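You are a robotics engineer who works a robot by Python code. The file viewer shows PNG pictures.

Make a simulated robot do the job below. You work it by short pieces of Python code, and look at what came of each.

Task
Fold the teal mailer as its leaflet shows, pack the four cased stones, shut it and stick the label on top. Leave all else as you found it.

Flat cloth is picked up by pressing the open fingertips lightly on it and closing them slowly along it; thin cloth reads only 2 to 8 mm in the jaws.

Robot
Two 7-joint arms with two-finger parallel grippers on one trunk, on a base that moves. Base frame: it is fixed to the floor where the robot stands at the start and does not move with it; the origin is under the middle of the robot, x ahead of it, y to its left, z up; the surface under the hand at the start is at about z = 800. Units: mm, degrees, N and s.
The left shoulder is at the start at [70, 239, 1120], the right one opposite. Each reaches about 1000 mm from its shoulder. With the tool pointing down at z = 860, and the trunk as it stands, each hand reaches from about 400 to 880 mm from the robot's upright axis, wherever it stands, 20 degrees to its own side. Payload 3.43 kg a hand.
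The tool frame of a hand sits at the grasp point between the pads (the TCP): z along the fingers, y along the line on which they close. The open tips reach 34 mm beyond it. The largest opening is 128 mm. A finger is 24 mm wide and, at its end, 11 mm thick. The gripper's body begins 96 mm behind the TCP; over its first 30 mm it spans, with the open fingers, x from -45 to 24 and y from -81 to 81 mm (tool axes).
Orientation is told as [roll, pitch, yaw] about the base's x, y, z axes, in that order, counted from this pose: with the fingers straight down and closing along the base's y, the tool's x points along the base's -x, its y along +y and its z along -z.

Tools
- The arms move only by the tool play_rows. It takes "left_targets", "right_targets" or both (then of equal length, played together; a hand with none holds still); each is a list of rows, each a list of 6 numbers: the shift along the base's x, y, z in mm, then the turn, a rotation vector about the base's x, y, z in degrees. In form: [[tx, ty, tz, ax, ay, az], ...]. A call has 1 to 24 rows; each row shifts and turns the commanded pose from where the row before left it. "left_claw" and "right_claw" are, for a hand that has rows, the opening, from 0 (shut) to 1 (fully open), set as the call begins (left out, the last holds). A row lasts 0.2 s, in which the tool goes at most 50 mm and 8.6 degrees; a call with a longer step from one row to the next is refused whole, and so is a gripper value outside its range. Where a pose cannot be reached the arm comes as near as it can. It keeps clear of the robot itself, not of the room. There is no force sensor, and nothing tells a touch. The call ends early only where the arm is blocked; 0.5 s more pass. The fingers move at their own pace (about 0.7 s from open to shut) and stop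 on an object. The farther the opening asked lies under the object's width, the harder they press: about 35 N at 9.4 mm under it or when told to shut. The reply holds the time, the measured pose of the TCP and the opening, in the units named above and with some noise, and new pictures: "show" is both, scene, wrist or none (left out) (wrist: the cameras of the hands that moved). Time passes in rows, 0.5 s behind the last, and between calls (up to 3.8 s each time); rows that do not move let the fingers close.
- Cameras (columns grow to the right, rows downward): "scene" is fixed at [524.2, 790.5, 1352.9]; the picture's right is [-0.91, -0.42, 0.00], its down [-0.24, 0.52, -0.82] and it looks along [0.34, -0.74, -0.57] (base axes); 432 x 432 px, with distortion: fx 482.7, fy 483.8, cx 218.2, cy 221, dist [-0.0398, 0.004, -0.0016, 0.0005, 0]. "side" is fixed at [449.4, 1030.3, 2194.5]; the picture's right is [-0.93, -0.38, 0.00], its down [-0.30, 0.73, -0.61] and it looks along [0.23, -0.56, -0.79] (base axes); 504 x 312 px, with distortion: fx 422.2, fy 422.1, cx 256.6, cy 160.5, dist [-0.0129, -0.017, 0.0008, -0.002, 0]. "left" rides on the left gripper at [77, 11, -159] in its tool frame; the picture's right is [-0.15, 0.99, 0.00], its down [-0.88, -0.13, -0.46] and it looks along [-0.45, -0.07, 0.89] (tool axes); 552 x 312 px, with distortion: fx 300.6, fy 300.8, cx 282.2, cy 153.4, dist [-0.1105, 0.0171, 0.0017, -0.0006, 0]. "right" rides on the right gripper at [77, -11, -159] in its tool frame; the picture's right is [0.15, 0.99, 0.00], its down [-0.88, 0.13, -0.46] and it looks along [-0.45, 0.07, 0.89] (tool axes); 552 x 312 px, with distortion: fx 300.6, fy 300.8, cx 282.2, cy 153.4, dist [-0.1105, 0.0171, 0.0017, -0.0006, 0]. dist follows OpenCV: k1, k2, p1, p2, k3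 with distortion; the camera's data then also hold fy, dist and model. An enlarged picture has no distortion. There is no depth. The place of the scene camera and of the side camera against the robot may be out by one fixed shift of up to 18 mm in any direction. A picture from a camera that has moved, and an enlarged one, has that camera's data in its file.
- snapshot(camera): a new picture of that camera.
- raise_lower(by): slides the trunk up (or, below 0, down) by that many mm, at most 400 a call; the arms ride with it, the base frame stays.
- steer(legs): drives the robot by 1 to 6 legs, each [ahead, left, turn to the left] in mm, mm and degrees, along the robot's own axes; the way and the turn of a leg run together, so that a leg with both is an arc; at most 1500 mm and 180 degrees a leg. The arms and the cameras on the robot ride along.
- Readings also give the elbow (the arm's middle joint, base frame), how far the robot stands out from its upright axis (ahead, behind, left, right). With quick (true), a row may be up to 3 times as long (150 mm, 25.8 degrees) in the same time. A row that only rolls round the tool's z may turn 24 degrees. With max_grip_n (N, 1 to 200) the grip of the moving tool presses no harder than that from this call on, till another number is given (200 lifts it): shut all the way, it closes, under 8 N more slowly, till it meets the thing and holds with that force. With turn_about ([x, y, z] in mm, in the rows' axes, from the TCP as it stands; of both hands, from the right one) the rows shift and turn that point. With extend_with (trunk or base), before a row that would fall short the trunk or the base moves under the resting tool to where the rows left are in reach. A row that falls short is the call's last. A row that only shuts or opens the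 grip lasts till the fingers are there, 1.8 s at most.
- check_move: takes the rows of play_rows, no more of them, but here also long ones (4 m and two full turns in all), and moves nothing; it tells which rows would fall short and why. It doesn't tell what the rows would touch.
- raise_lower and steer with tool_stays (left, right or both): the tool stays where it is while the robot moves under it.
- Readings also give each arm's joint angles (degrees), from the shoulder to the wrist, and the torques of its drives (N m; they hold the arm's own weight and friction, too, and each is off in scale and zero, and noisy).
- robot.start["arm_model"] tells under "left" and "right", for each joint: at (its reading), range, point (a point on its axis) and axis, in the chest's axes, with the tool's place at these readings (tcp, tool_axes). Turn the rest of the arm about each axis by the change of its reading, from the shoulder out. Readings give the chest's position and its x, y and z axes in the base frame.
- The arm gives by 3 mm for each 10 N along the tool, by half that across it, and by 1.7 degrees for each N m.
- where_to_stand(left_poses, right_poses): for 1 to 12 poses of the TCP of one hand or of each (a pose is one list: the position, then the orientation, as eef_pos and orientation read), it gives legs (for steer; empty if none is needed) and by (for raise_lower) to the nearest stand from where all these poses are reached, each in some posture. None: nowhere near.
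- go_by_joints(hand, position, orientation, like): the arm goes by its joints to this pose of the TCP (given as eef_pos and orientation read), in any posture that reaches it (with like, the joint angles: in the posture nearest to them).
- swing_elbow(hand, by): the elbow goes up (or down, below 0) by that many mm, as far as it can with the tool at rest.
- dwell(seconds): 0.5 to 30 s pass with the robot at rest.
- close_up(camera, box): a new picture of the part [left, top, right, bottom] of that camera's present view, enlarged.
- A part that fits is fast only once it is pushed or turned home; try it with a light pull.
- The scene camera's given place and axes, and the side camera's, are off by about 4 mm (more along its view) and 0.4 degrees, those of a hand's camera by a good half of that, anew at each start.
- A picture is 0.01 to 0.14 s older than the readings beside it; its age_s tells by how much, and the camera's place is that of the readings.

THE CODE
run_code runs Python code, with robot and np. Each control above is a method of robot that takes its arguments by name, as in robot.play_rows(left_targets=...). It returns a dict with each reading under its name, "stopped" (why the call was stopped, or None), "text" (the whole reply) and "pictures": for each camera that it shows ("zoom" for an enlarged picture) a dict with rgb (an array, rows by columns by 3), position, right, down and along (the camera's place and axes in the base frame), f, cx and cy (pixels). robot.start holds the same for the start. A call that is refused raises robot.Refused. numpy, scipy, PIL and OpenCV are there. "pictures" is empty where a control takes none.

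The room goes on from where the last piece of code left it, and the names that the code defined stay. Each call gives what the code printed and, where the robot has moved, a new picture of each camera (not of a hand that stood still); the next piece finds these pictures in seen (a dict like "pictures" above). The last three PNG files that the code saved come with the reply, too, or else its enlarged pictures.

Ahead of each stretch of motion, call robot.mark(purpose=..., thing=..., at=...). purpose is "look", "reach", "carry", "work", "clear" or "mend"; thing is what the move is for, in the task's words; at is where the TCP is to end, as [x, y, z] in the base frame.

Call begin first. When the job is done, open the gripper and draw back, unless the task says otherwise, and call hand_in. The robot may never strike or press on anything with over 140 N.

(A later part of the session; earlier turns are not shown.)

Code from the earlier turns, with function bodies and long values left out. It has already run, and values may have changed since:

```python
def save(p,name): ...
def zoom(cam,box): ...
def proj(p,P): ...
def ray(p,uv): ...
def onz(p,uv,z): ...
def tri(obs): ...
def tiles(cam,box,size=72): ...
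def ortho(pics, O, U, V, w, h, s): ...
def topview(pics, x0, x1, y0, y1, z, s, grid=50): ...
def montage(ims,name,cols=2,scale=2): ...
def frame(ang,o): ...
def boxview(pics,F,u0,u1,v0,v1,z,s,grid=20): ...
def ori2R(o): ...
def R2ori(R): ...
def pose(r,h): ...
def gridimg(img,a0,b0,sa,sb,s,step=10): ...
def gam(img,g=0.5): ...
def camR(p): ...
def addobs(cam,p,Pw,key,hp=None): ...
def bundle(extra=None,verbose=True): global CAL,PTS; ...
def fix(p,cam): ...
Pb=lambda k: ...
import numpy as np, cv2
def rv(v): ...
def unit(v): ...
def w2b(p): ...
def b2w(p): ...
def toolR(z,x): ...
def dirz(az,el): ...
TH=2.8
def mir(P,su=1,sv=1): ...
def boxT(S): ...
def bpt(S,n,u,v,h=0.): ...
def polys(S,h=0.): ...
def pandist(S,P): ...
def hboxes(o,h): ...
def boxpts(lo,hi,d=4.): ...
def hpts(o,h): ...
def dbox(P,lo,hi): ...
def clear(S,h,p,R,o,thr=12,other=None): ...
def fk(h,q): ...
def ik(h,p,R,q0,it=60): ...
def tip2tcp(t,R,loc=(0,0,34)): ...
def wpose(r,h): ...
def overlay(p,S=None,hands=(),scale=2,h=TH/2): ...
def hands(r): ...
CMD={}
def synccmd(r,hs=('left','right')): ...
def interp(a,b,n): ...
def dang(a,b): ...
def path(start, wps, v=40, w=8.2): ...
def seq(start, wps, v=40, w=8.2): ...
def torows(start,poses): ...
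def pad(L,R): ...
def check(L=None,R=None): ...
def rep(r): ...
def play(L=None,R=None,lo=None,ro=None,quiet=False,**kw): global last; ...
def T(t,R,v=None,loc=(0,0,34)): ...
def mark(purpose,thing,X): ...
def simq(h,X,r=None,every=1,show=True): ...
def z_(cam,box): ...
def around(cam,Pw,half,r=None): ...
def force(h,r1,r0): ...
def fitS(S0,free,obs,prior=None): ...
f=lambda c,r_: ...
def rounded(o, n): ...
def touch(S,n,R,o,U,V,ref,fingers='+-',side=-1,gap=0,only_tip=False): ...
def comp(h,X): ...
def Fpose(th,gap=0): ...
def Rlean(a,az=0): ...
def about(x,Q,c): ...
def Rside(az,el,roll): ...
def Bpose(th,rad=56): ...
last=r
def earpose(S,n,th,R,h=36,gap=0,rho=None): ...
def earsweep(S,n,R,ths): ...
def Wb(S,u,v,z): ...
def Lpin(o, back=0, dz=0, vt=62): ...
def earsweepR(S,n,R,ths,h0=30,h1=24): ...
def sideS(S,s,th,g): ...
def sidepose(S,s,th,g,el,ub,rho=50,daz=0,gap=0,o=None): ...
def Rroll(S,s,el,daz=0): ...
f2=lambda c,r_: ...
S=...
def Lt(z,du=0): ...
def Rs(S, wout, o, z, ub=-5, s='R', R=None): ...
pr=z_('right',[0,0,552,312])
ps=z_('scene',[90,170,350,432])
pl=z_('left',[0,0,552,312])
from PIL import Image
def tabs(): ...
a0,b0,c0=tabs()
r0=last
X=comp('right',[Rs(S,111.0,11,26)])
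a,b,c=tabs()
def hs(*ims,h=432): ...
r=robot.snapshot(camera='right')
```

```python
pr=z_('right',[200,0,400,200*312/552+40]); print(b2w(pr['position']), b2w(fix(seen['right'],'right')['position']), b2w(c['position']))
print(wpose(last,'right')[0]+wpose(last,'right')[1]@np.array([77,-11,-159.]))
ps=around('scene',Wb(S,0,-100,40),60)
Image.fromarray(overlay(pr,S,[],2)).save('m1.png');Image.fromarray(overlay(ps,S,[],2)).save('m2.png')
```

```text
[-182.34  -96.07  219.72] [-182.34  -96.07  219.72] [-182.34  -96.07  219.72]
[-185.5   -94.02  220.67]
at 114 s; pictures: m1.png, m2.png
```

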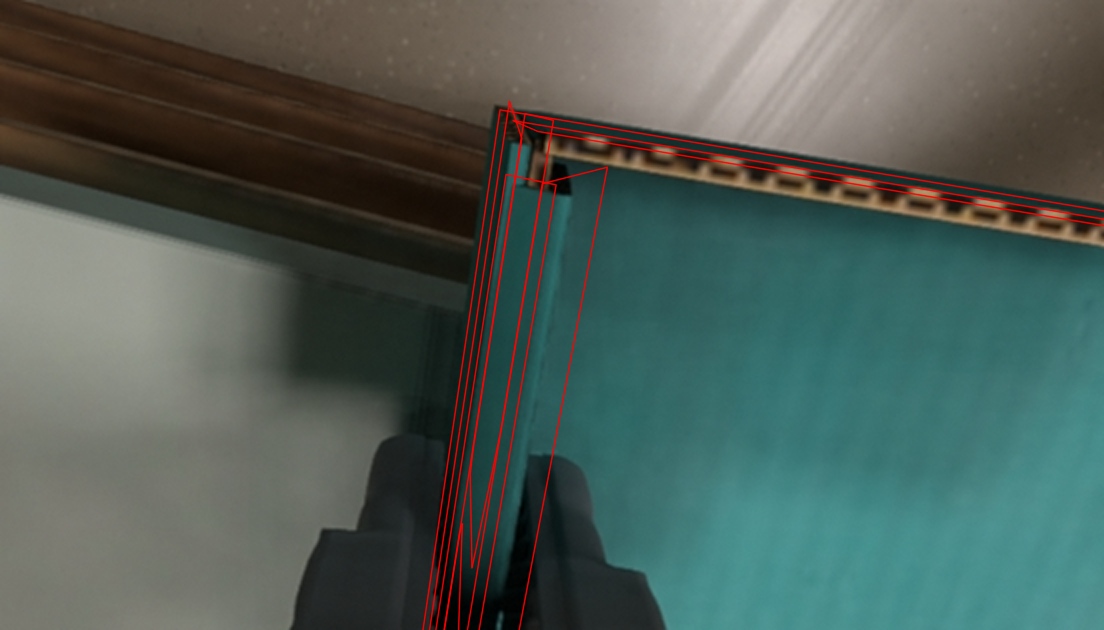

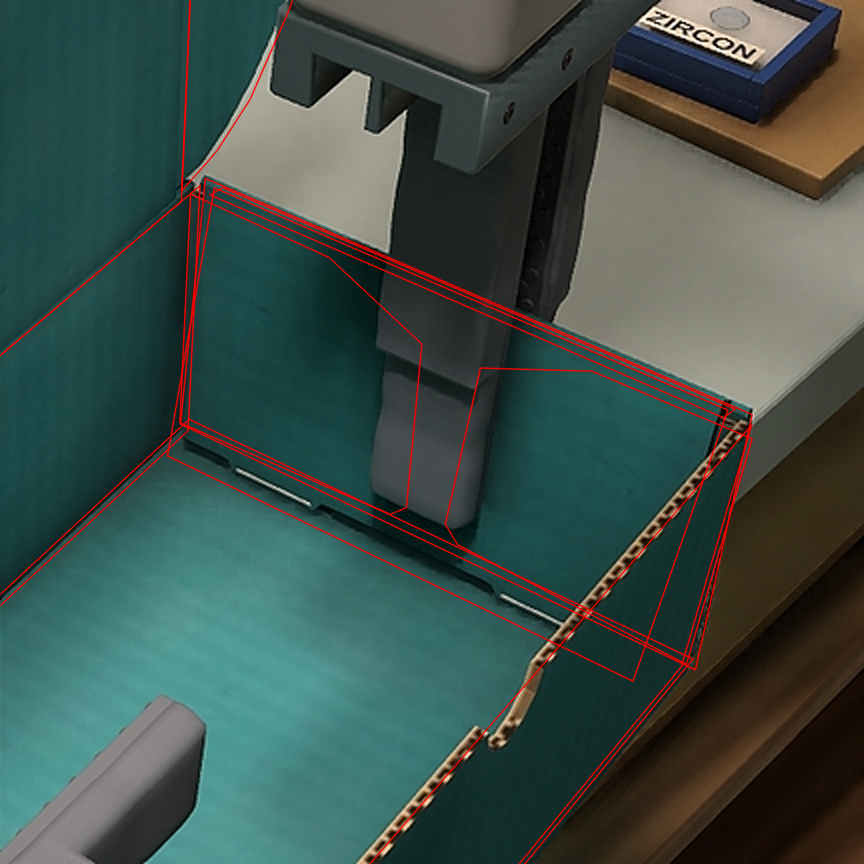

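```python
r1=last
X=comp('right',[Rs(S,110.0,9,26)]*3+[Rs(S,110.0,9,24.5)]*3)
mark('work','right inner wall of the mailer',X)
play(R=X,ro=0,max_grip_n=25)
a0,b0,c0=a,b,c
a,b,c=tabs()
print(force('right',last,r0),force('left',last,r0))
Image.fromarray(hs(a0['rgb'],a['rgb'],h=600)).save('m1.png');Image.fromarray(np.vstack([hs(b0['rgb'],c0['rgb']),hs(b['rgb'],c['rgb'])])).save('m2.png')
```

```text
left tip [-118.6   83.4   82. ] err [-0.6  0.2  6. ] rot [ 0.1 -0.3  0.2] open 51.5 q [44, 49, -58, 96, -30, 45, -91] elb [-425.  543.  116.]
right tip [-109.2  -78.2   26.4] err [0.8 2.5 3.1] rot [-0.1  0.2  0.3] open 7.9 q [101, 23, -110, 97, -82, 74, -114] elb [-246. -375.  387.]
t 115.8 stopped None chest [-715.    2.  323.]
[ 0.6 -0.7 -0.4] [-0.3  1.  -0. ]
at 116 s; pictures: scene, right, side, m1.png, m2.png
```

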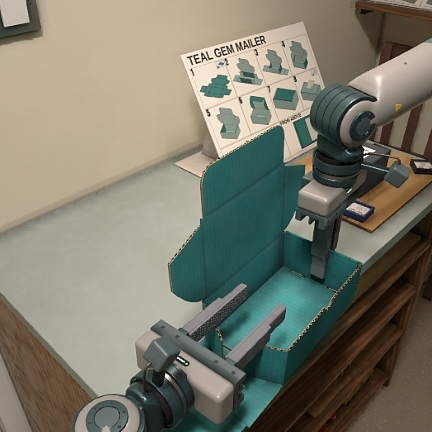

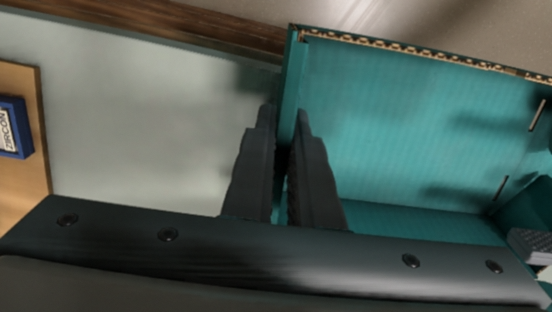

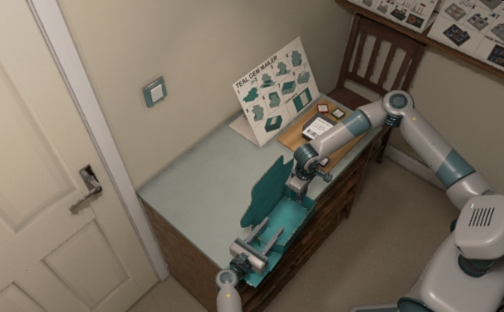

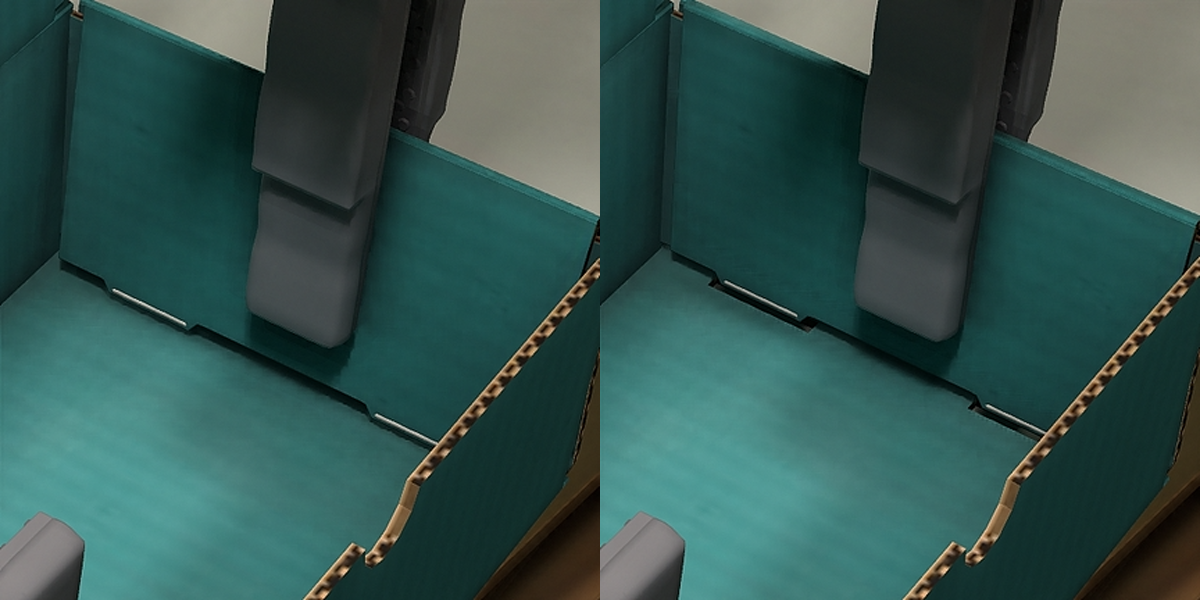

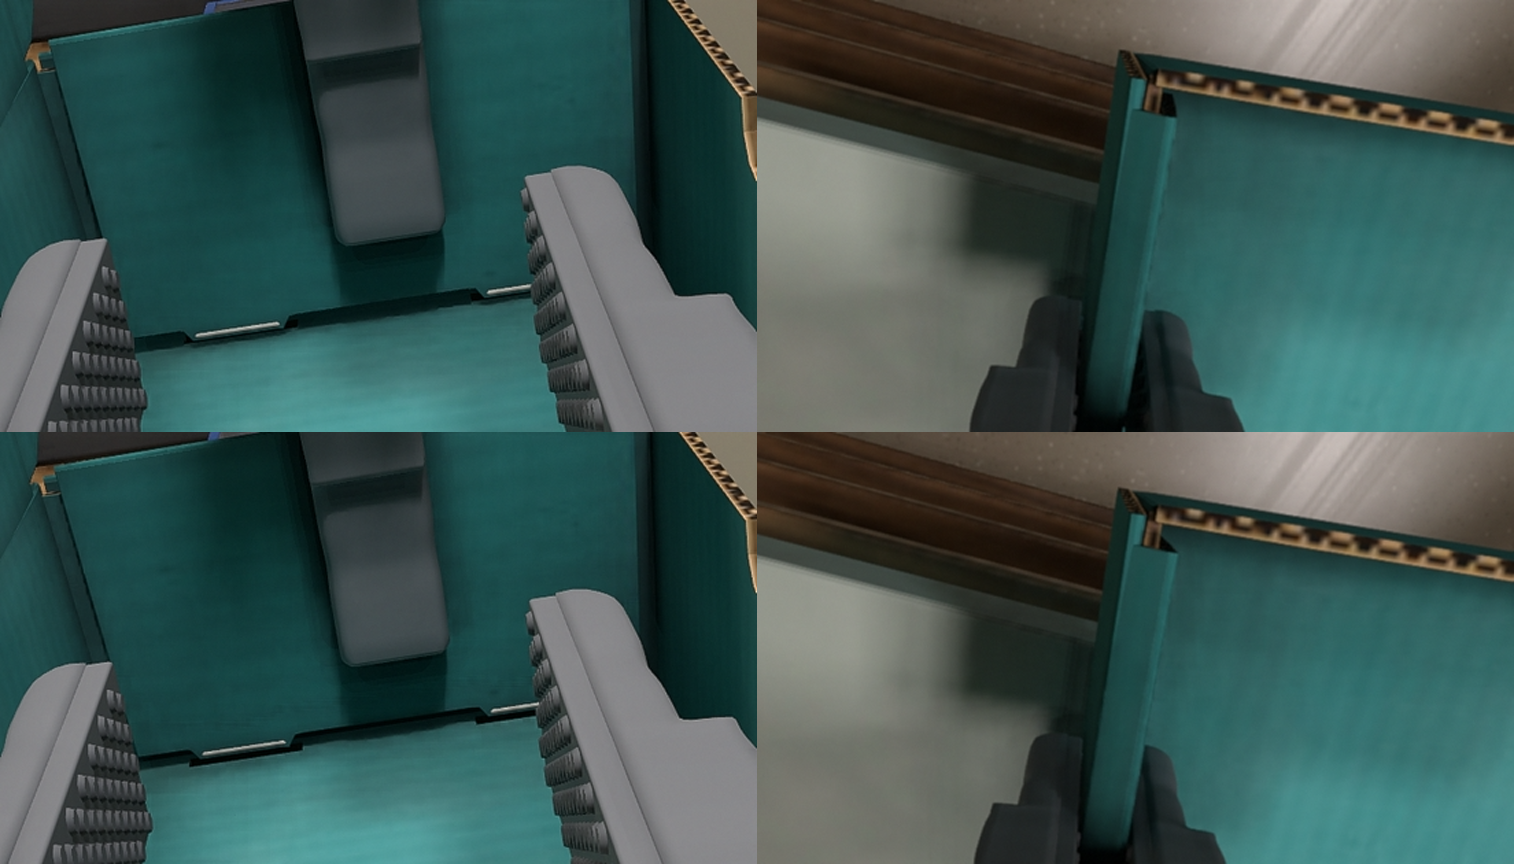

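```python
r1=last
X=comp('right',[Rs(S,110.0,9,z) for z in(22.5,20.5,18.5,18.5,18.5)])
mark('work','right inner wall of the mailer',X)
play(R=X)
a0,b0,c0=a,b,c
a,b,c=tabs()
print(force('right',last,r0),force('left',last,r0))
Image.fromarray(hs(a0['rgb'],a['rgb'],h=600)).save('m1.png');Image.fromarray(np.vstack([hs(b0['rgb'],c0['rgb']),hs(b['rgb'],c['rgb'])])).save('m2.png')
```

```text
left tip [-118.7   83.5   82. ] err [-0.7  0.3  6. ] rot [ 0.1 -0.4  0.2] open 51.5 q [45, 49, -58, 96, -30, 45, -91] elb [-424.  544.  118.]
right tip [-109.2  -78.3   26.3] err [0.9 2.4 9. ] rot [-0.1  0.2  0.3] open 8.5 q [100, 23, -110, 96, -82, 74, -114] elb [-250. -373.  387.]
t 116.9 stopped None chest [-716.    1.  323.]
[  2.2   0.6 -13.1] [-0.9 -0.5 -0.2]
at 117 s; pictures: scene, side, m1.png, m2.png
```

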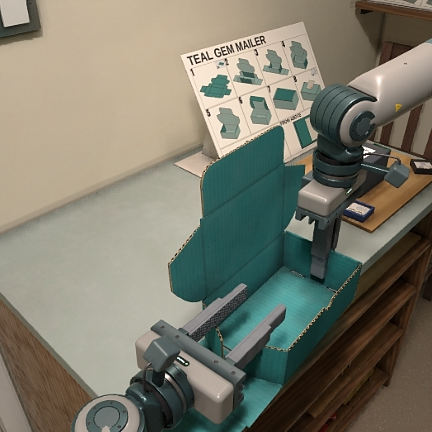

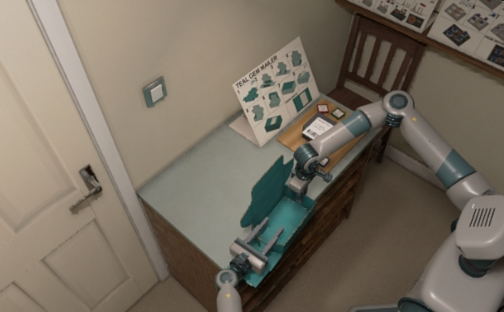

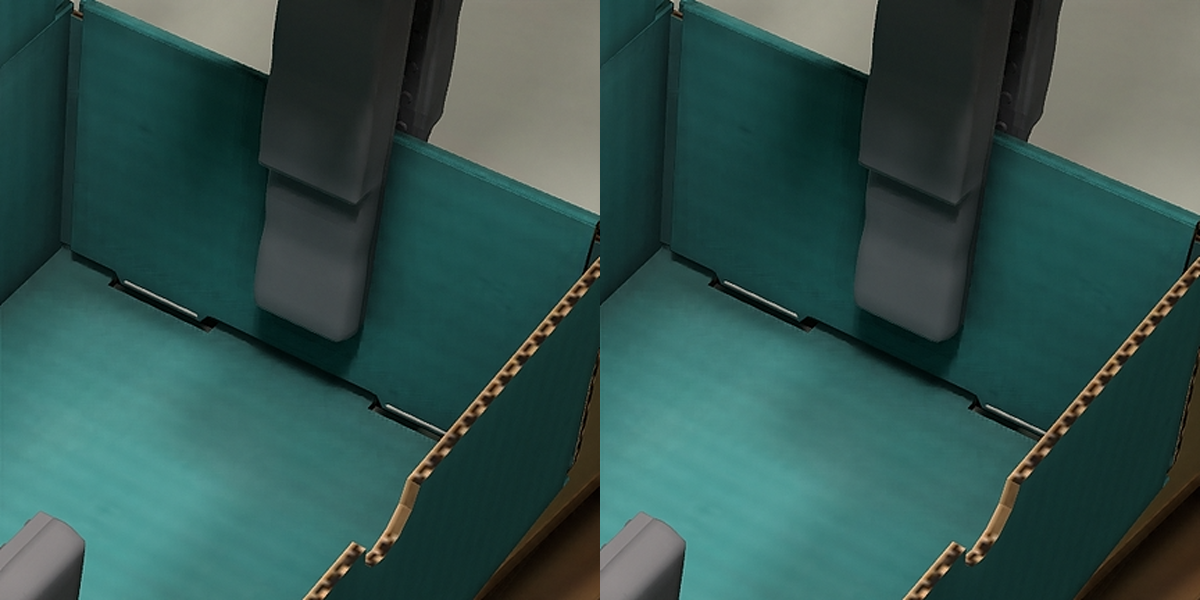

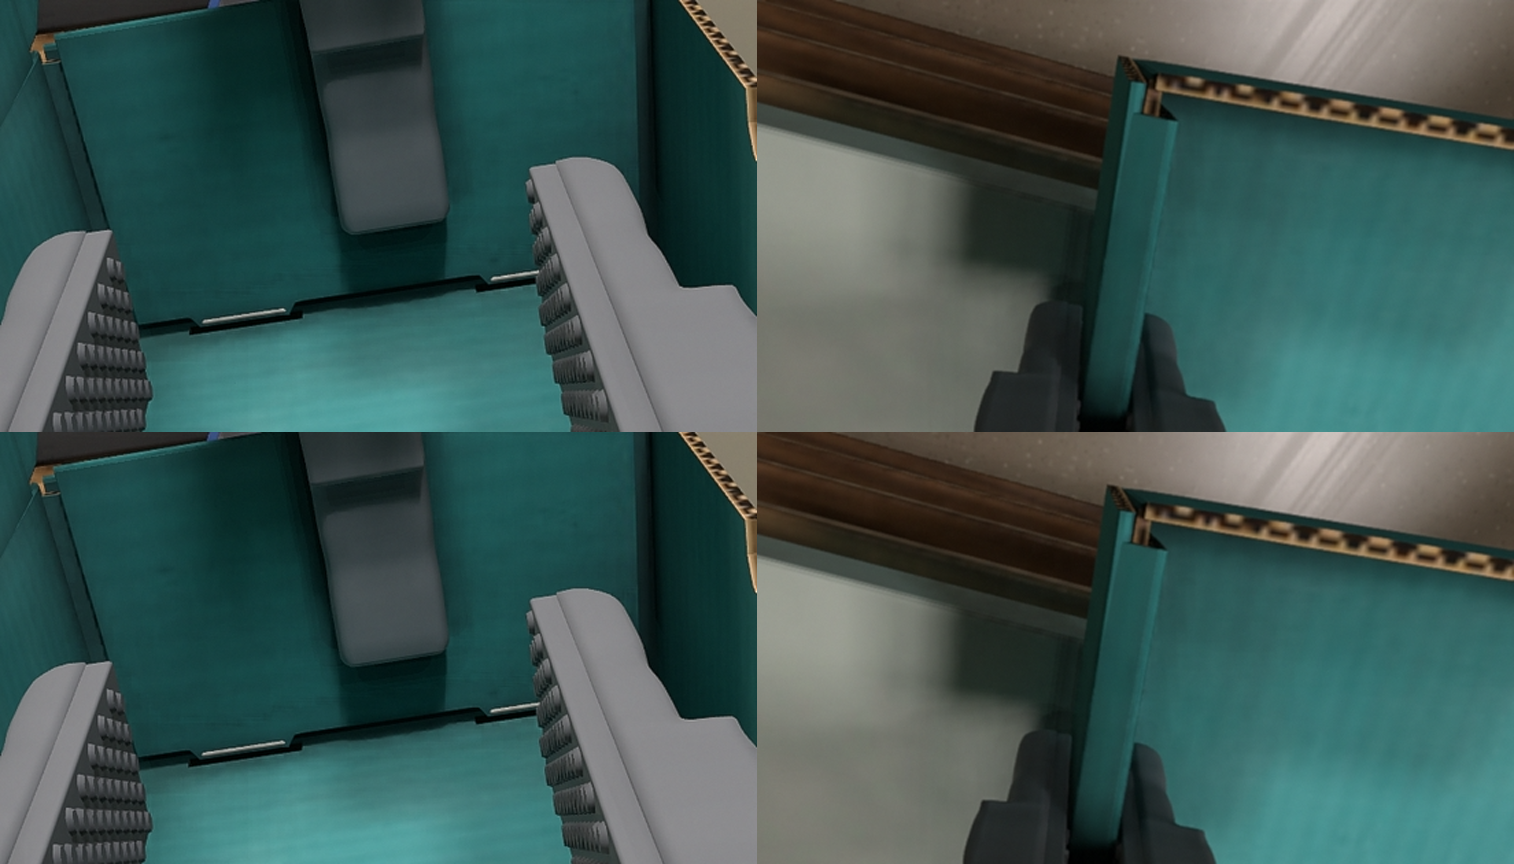

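```python
a=around('scene',Wb(S,32,-101,4),16); b=around('left',Wb(S,32,-101,4),14)
S2=dict(S,oR=90,sR=90,iR=90)
def dots(p,pts,scale=2):
    img=cv2.resize(gam(p['rgb']) ,None,fx=scale,fy=scale,interpolation=cv2.INTER_CUBIC)
    for P in pts:
        uv=(proj(p,w2b(P))+.5)*scale-.5; cv2.circle(img,tuple(np.round(uv).astype(int)),2,(255,0,0),-1)
    return img
pts=[Wb(S,u,-101.1,z) for u in(10,) for z in(0,1,2,3,4,5,6,7,8)]+[Wb(S,5,-w,2.8) for w in(96,97,98,99,100,101)]
Image.fromarray(dots(a,pts)).save('m1.png');Image.fromarray(dots(b,pts)).save('m2.png')
pL=z_('scene',[232,70,262,100]); Image.fromarray(cv2.resize(pL['rgb'],None,fx=2,fy=2)).save('m3.png')
```

```text
at 117 s; pictures: m1.png, m2.png, m3.png
```

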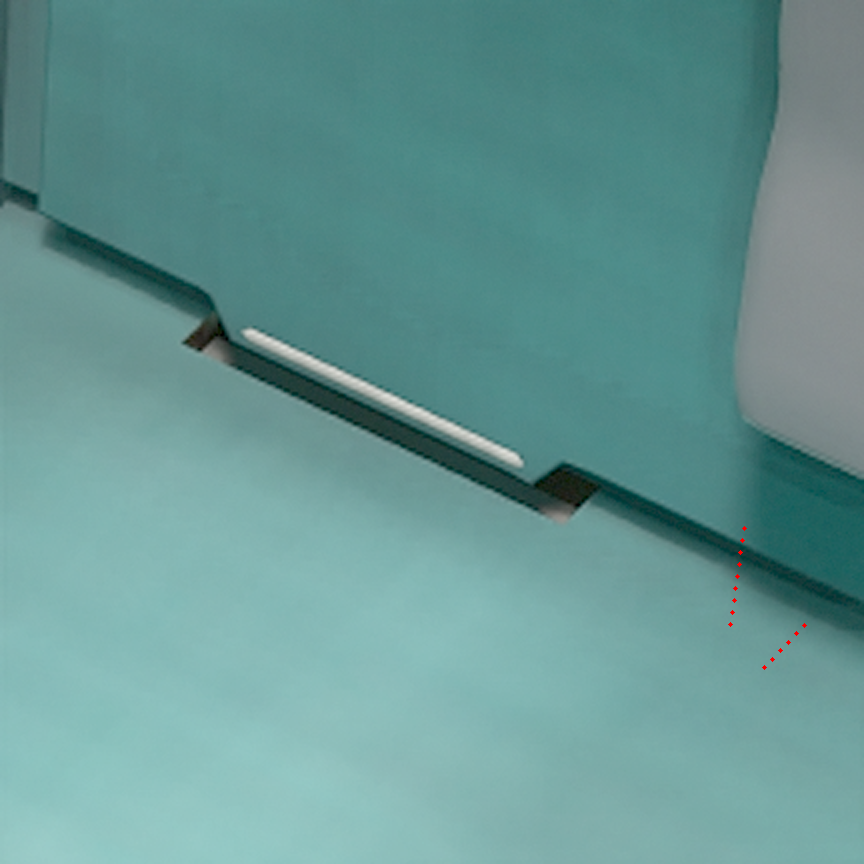

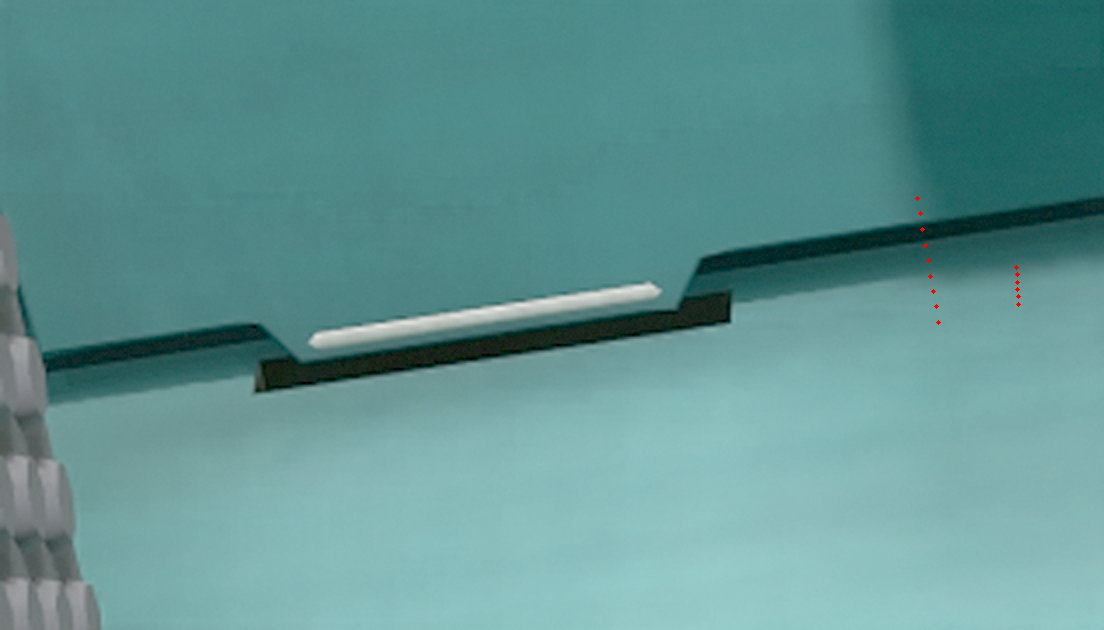

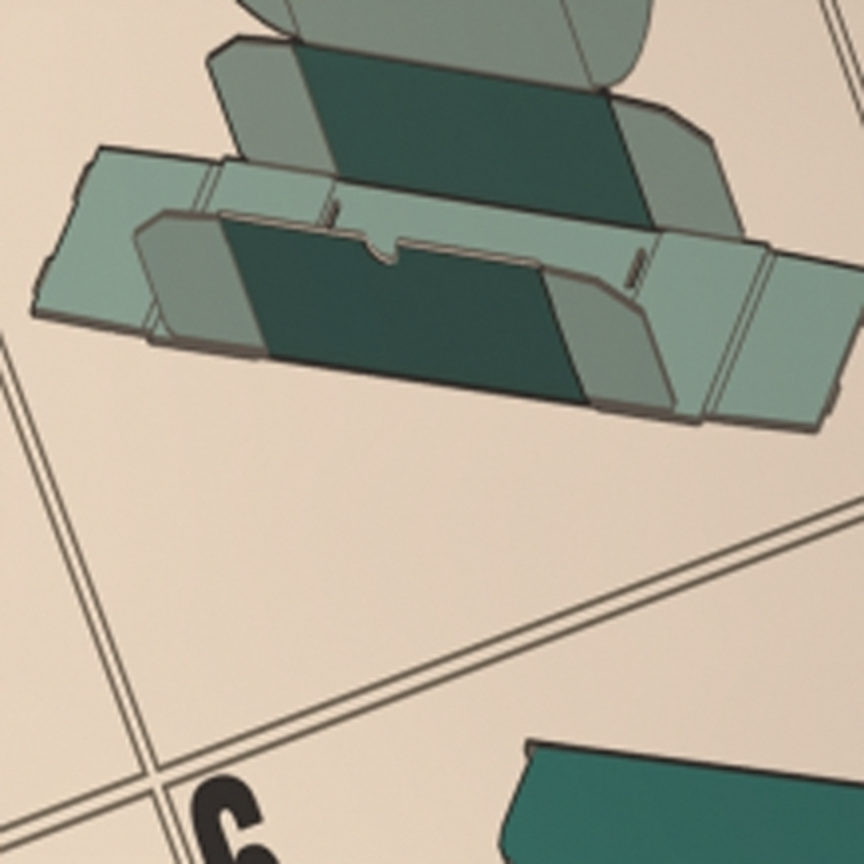

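```python
a=around('scene',Wb(S,-62,-105,72),12); b=around('left',Wb(S,62,-105,72),14); c=around('right',Wb(S,-62,-105,72),25)
a2=around('scene',Wb(S,62,-105,72),12); b2=around('left',Wb(S,-62,-105,72),14)
def ov(p,S,sc=2,h=TH/2):
    q=dict(p); q['rgb']=gam(p['rgb']); return overlay(q,S,[],sc,h)
Image.fromarray(hs(gam(a['rgb']),gam(a2['rgb']),h=700)).save('m1.png');Image.fromarray(np.vstack([cv2.resize(gam(b['rgb']),None,fx=2,fy=2),cv2.resize(gam(b2['rgb']),None,fx=2,fy=2)])).save('m2.png');Image.fromarray(cv2.resize(gam(c['rgb']),None,fx=2,fy=2)).save('m3.png')
```

```text
at 117 s; pictures: m1.png, m2.png, m3.png
```

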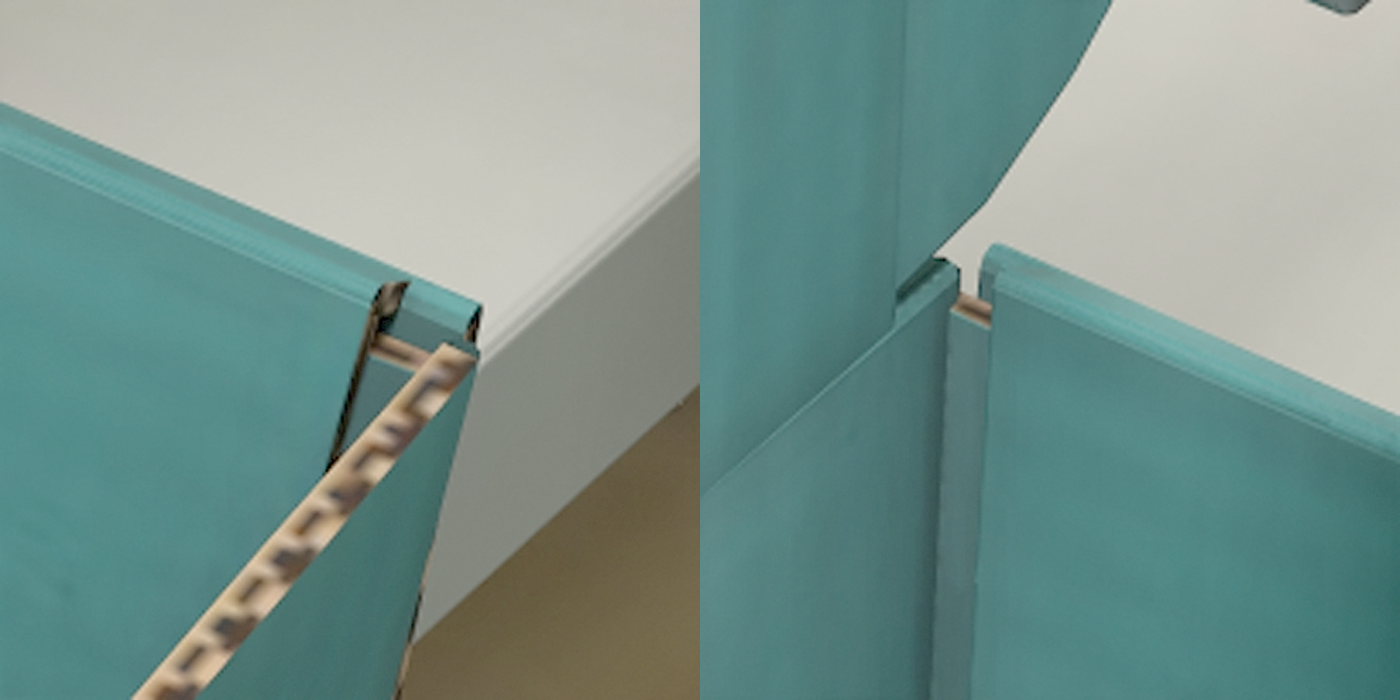

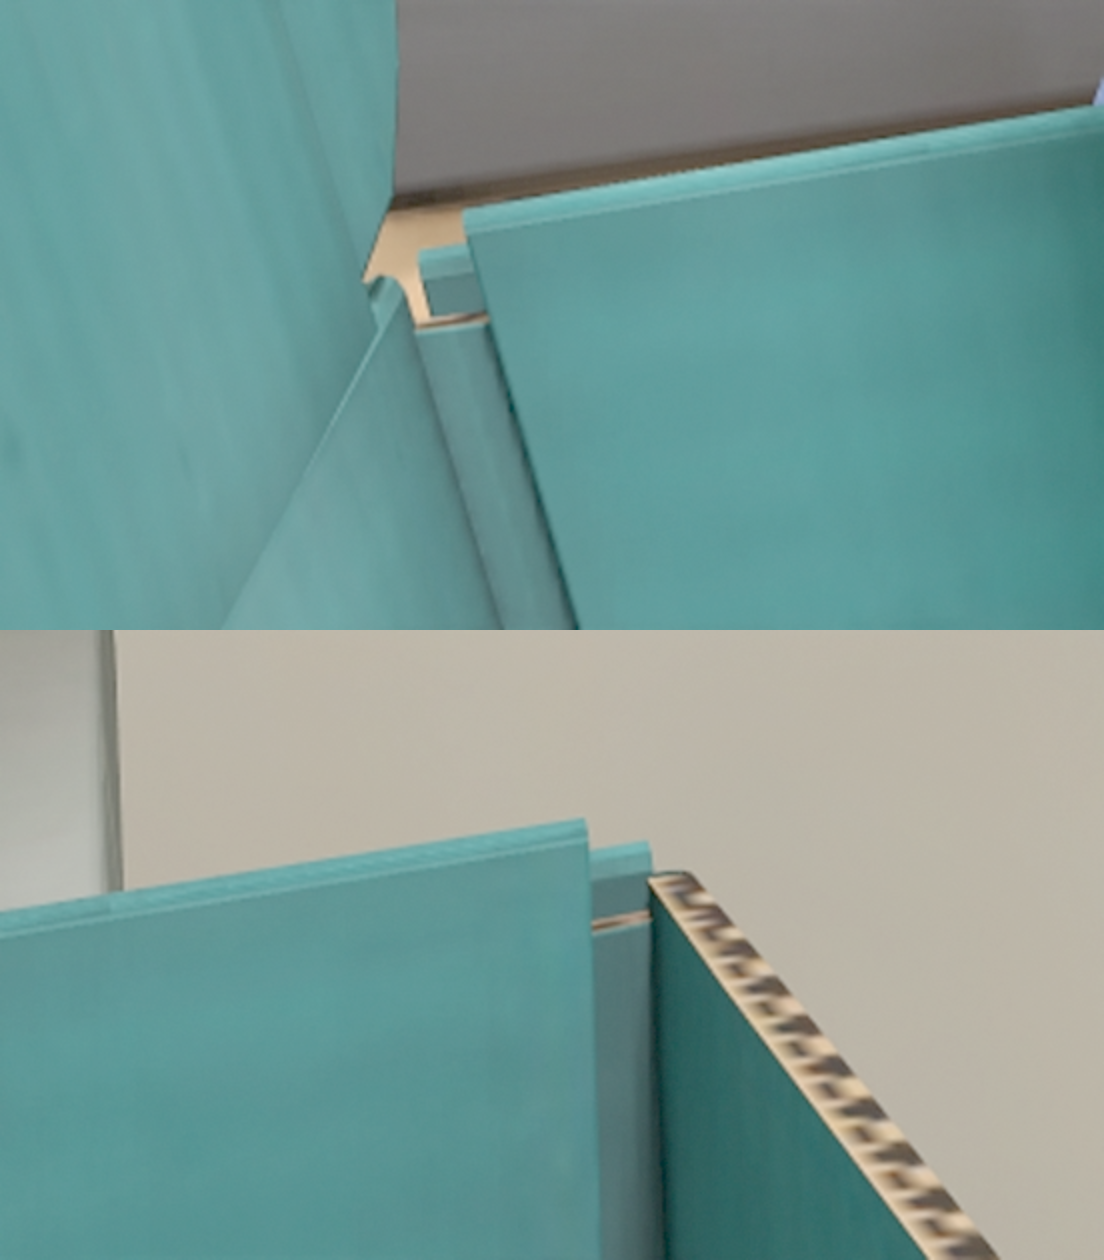

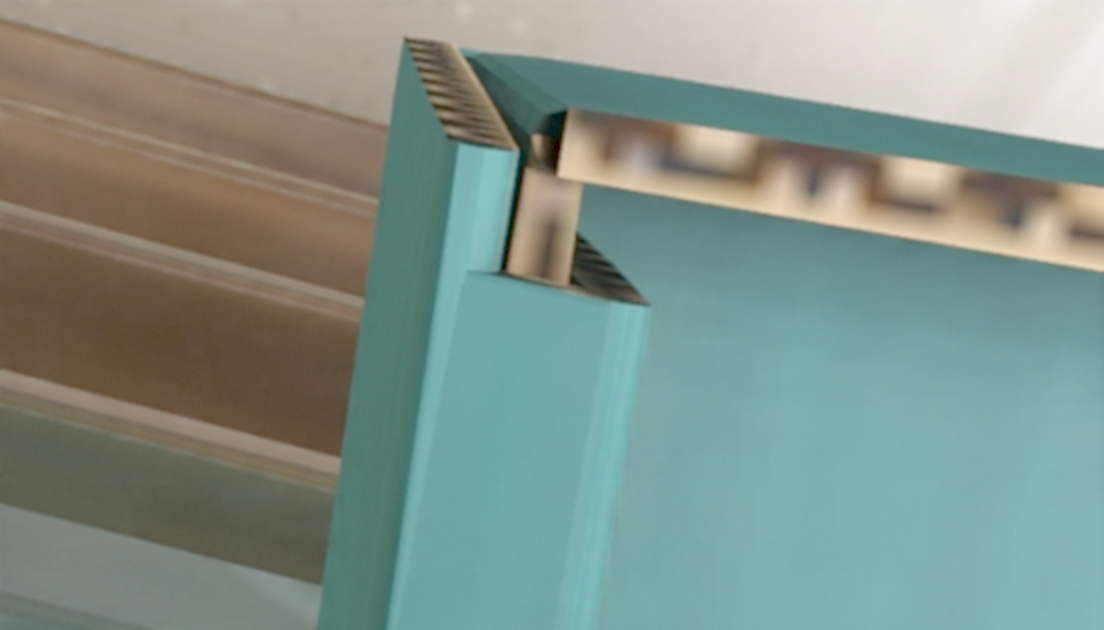

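```python
S.update(oR=90,sR=58,iR=121)
print(CMD['left'][0].round(1),CMD['left'][1].round(2))
pR,RR=wpose(last,'right')
for az,el in((-45,15),(-55,15),(-60,20)):
    RP=Rside(az,el,0)
    def Lp(z,ub=-38,w=104,R=None): return T(Wb(S,ub,-w,z),RP if R is None else R,loc=(-12,0,34))
    p0,R0=CMD['left']
    wp=[(p0+[0,0,22],R0),T(Wb(S,-32,-5,104),Rside(-72,12,0),loc=(-12,0,34)),Lp(94,w=92),Lp(84),Lp(73)]
    X=path(CMD['left'],wp,v=35)
    print(az,el,len(X))
    for i,x in enumerate(X): print(i,clear(S,'left',x[0],x[1],51 if i<2 else (25 if i<4 else 0),8,other=('right',pR,RR,8)))
    simq('left',X,every=3); check(L=X)
```

```text
[-121.2  117.    77.2] [[ 0.   -1.    0.09]
 [-0.03 -0.09 -1.  ]
 [ 1.    0.   -0.03]]
-45 15 8
0 []
1 []
2 []
3 []
4 []
5 [('tip+', 'O:fin+', 20.0), ('tip-', 'O:fin+', 18.3)]
6 [('tip+', 'O:fin+', 17.5), ('tip-', 'O:fin+', 8.9)]
7 [('tip+', 'F', 6.9), ('tip+', 'eFR', -0.3), ('tip+', 'oR', -1.1), ('tip+', 'sR', -1.4), ('tip+', 'iR', -1.2), ('tip+', 'O:fin+', 19.7), ('tip+', 'O:fin-', 17.7), ('tip-', 'eFR', 0.7), ('tip-', 'oR', 2.5), ('tip-', 'sR', -1.4), ('tip-', 'iR', -1.4), ('tip-', 'O:tip+', 12.7), ('tip-', 'O:fin+', 9.4), ('tip-', 'O:tip-', 16.2), ('tip-', 'O:fin-', 11.1)]
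0 [ 47.  49. -59.  99. -31.  41. -87.] 0.0 0.0 [-422.  547.  130.]
3 [  86.   49. -111.  122.  -50.  -11.  -53.] 0.0 0.0 [-349.  543.  290.]
6 [  81.   33. -108.  132.  -11.  -55.  -86.] 0.0 0.0 [-280.  445.  256.]
7 [  75.   31. -105.  130.  -12.  -57.  -90.] 0.0 0.0 [-282.  431.  216.]
left 8 every row is in reach
-55 15 7
0 []
1 []
2 []
3 []
4 []
5 [('tip+', 'O:fin+', 18.3), ('tip-', 'O:fin+', 8.7)]
6 [('tip+', 'eFR', -0.2), ('tip+', 'oR', -1.0), ('tip+', 'sR', -1.2), ('tip+', 'iR', -1.1), ('tip+', 'O:fin-', 18.6), ('tip-', 'eFR', 0.7), ('tip-', 'oR', 2.4), ('tip-', 'sR', -1.1), ('tip-', 'iR', -1.4), ('tip-', 'O:tip+', 11.7), ('tip-', 'O:fin+', 9.8), ('tip-', 'O:tip-', 14.6), ('tip-', 'O:fin-', 9.9)]
0 [ 47.  50. -59.  99. -32.  41. -86.] 0.0 0.0 [-422.  548.  130.]
3 [  87.   48. -113.  122.  -50.  -12.  -53.] 0.0 0.0 [-342.  536.  294.]
6 [  81.   34. -110.  126.  -16.  -40.  -84.] 0.0 0.0 [-284.  453.  255.]
left 7 every row is in reach
-60 20 7
0 []
1 []
2 []
3 []
4 []
5 [('tip+', 'O:fin+', 18.0), ('tip-', 'O:fin+', 7.9), ('tip-', 'O:fin-', 19.6)]
6 [('tip+', 'eFR', -0.1), ('tip+', 'oR', -1.3), ('tip+', 'sR', -1.3), ('tip+', 'iR', -1.3), ('tip+', 'O:fin-', 18.3), ('tip-', 'eFR', 0.7), ('tip-', 'oR', 2.2), ('tip-', 'sR', -1.4), ('tip-', 'iR', -1.2), ('tip-', 'O:tip+', 11.2), ('tip-', 'O:fin+', 10.3), ('tip-', 'O:tip-', 13.4), ('tip-', 'O:fin-', 8.3)]
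0 [ 47.  50. -59.  99. -32.  41. -86.] 0.0 0.0 [-422.  548.  130.]
3 [  88.   47. -113.  122.  -51.  -10.  -51.] 0.0 0.0 [-340.  535.  301.]
6 [  89.   33. -115.  124.  -11.  -32.  -82.] 0.0 0.0 [-276.  448.  305.]
left 7 every row is in reach
at 117 s; pictures: scene, side
```

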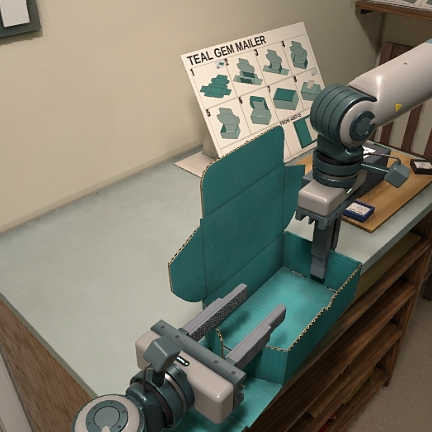

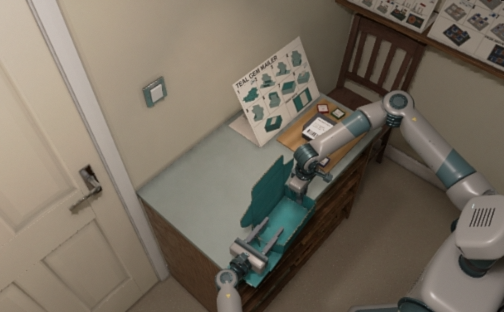

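```python
RP=Rside(-52,15,0)
def Lp(z,ub=-39,w=104,R=None): return T(Wb(S,ub,-w,z),RP if R is None else R,loc=(-12,0,34))
p0,R0=CMD['left']
wp=[(p0+[0,0,22],R0,18),T(Wb(S,-32,-5,104),Rside(-72,12,0),loc=(-12,0,34)),Lp(95,w=92),Lp(86)+(15,)]
X=path(CMD['left'],comp('left',wp),v=35); X=X+[X[-1]]
mark('reach','top of the right inner wall',X)
play(L=X[:2],quiet=True); play(L=X[2:],lo=0)
r2=last
a=around('scene',Wb(S,0,-80,50),75); b=z_('left',[150,40,420,200]); c=around('right',Wb(S,-40,-100,75),70)
Image.fromarray(ov(a,S)).save('m1.png');Image.fromarray(hs(b['rgb'],c['rgb'])).save('m2.png')
```

```text
left tip [-140.8  -83.6   98.2] err [-0.9  1.8  0.5] rot [ 0.  -0.2  0.3] open 0.0 q [94, 27, -124, 129, -21, -52, -68] elb [-256.  410.  334.]
right tip [-109.   -78.4   26.2] err [1.1 2.1 8.9] rot [0.3 0.2 0.2] open 8.5 q [100, 23, -109, 97, -82, 74, -114] elb [-245. -374.  388.]
t 121.2 stopped None chest [-716.    2.  323.]
at 121 s; pictures: scene, left, side, m1.png, m2.png
```

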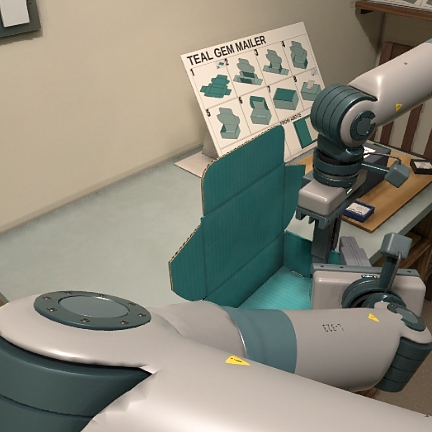

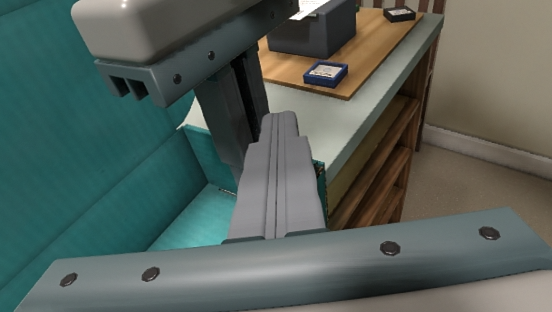

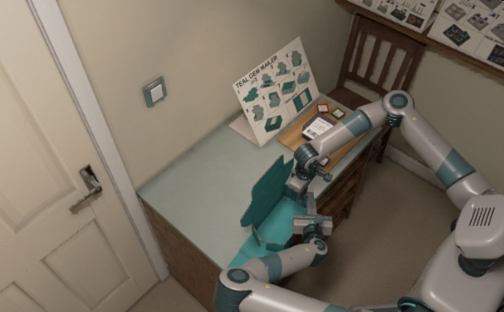

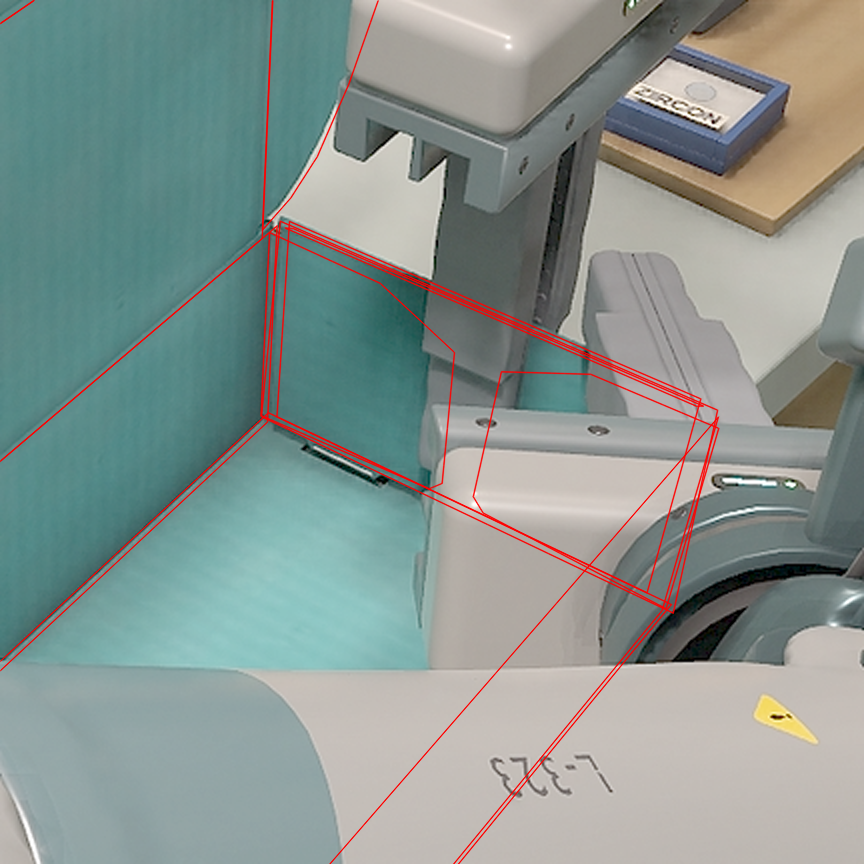

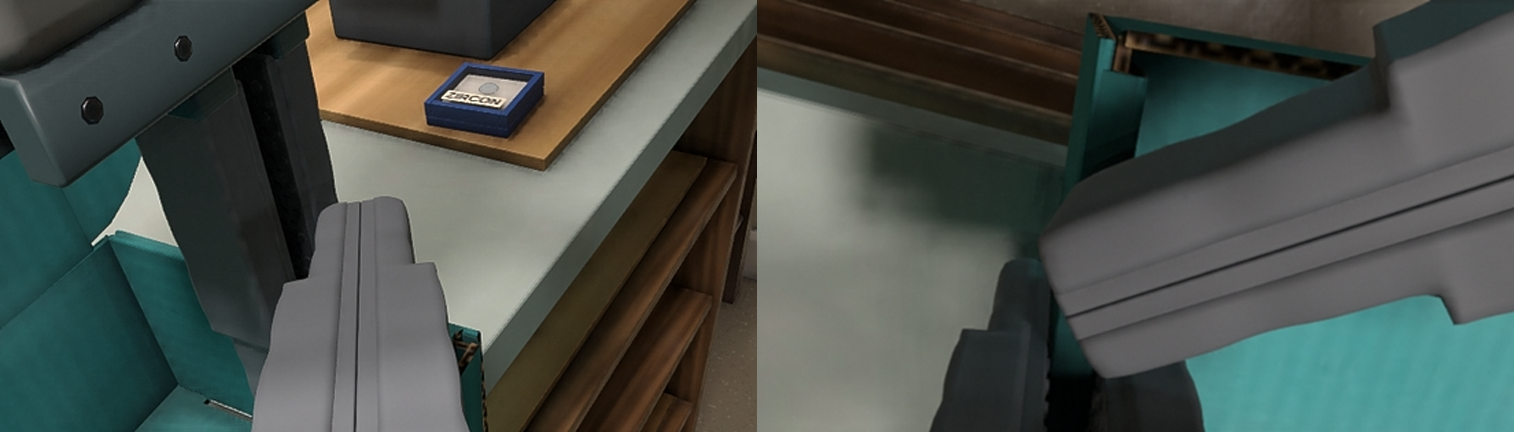

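```python
X=comp('left',[Lp(z,w=105.5) for z in(81,78,75.5,73,71,71,71)])
mark('work','top of the right inner wall',X)
play(L=X,R=[CMD['right']],max_grip_n=12)
print(force('right',last,r0),force('left',last,r2))
a=around('scene',Wb(S,32,-101,4),16); b=around('left',Wb(S,45,-101,40),45); c=around('right',Wb(S,-50,-100,75),45)
Image.fromarray(cv2.resize(gam(a['rgb']),None,fx=2,fy=2)).save('m1.png');Image.fromarray(hs(gam(b['rgb']),gam(c['rgb']))).save('m2.png')
```

```text
left tip [-140.7  -84.4   88.8] err [-1.2  2.6  5.6] rot [-0.6 -1.   0.4] open 0.0 q [91, 27, -124, 128, -24, -52, -68] elb [-257.  414.  310.]
right tip [-109.6  -78.8   24.9] err [0.4 1.6 7.6] rot [0.3 0.1 0.2] open 8.5 q [100, 23, -109, 96, -82, 74, -115] elb [-246. -375.  386.]
t 122.7 stopped None chest [-717.    1.  322.]
[ -0.4   1.1 -12.5] [  2.4  -1.  -13. ]
at 123 s; pictures: scene, left, side, m1.png, m2.png
```

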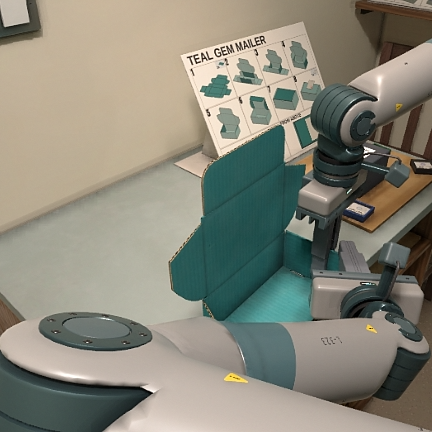

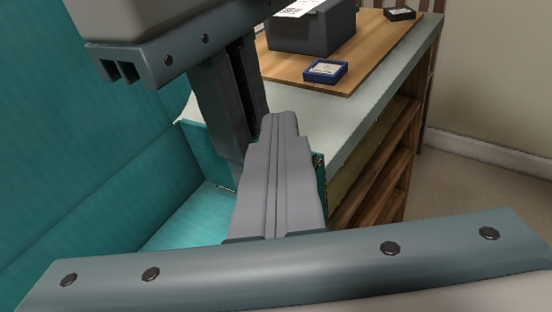

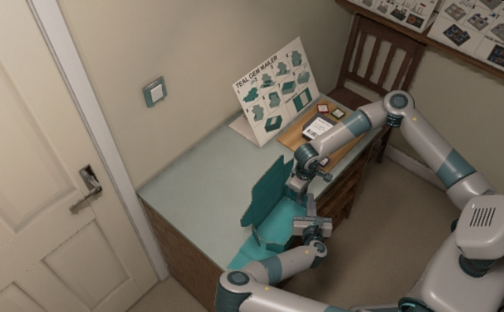

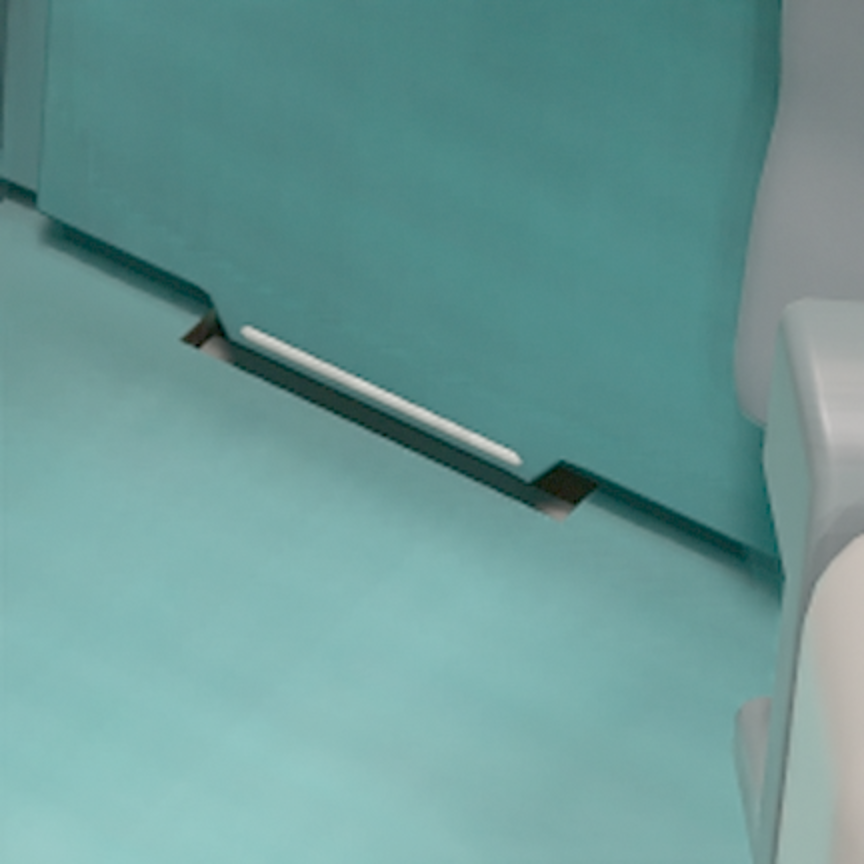

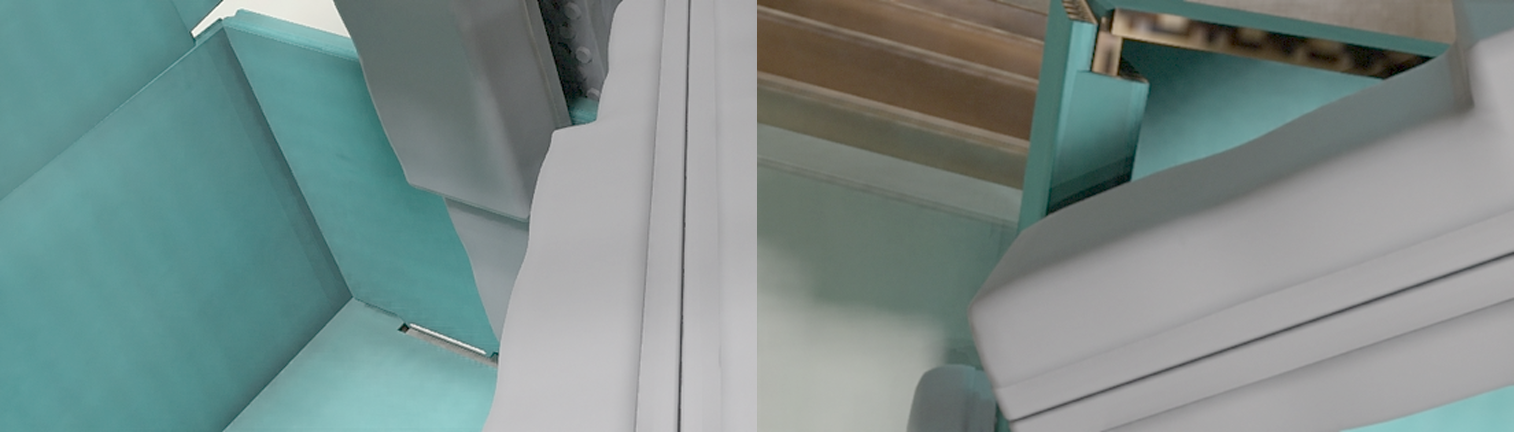

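```python
a=around('scene',Wb(S,36,-101,4),12); b=around('left',Wb(S,36,-101,4),13)
Image.fromarray(cv2.resize(gam(a['rgb']),None,fx=2,fy=2,interpolation=cv2.INTER_CUBIC)).save('m1.png');Image.fromarray(cv2.resize(gam(b['rgb']),None,fx=2,fy=2,interpolation=cv2.INTER_CUBIC)).save('m2.png')
for p in(a,b):
    P=Wb(S,45,-100,2.8); u0=proj(p,w2b(P))*2
    print(u0.round(0),[( (proj(p,w2b(Wb(S,45+d[0],-100-d[1],2.8+d[2])))*2-u0).round(1)) for d in np.eye(3)])
```

```text
[281. 391.] [array([-15.3,  -7.3]), array([ 9.5, -9.1]), array([  1.5, -13.6])]
[384. 286.] [array([-18. ,  -6.8]), array([ 14.9, -16.4]), array([ -6.8, -16.2])]
at 123 s; pictures: m1.png, m2.png
```

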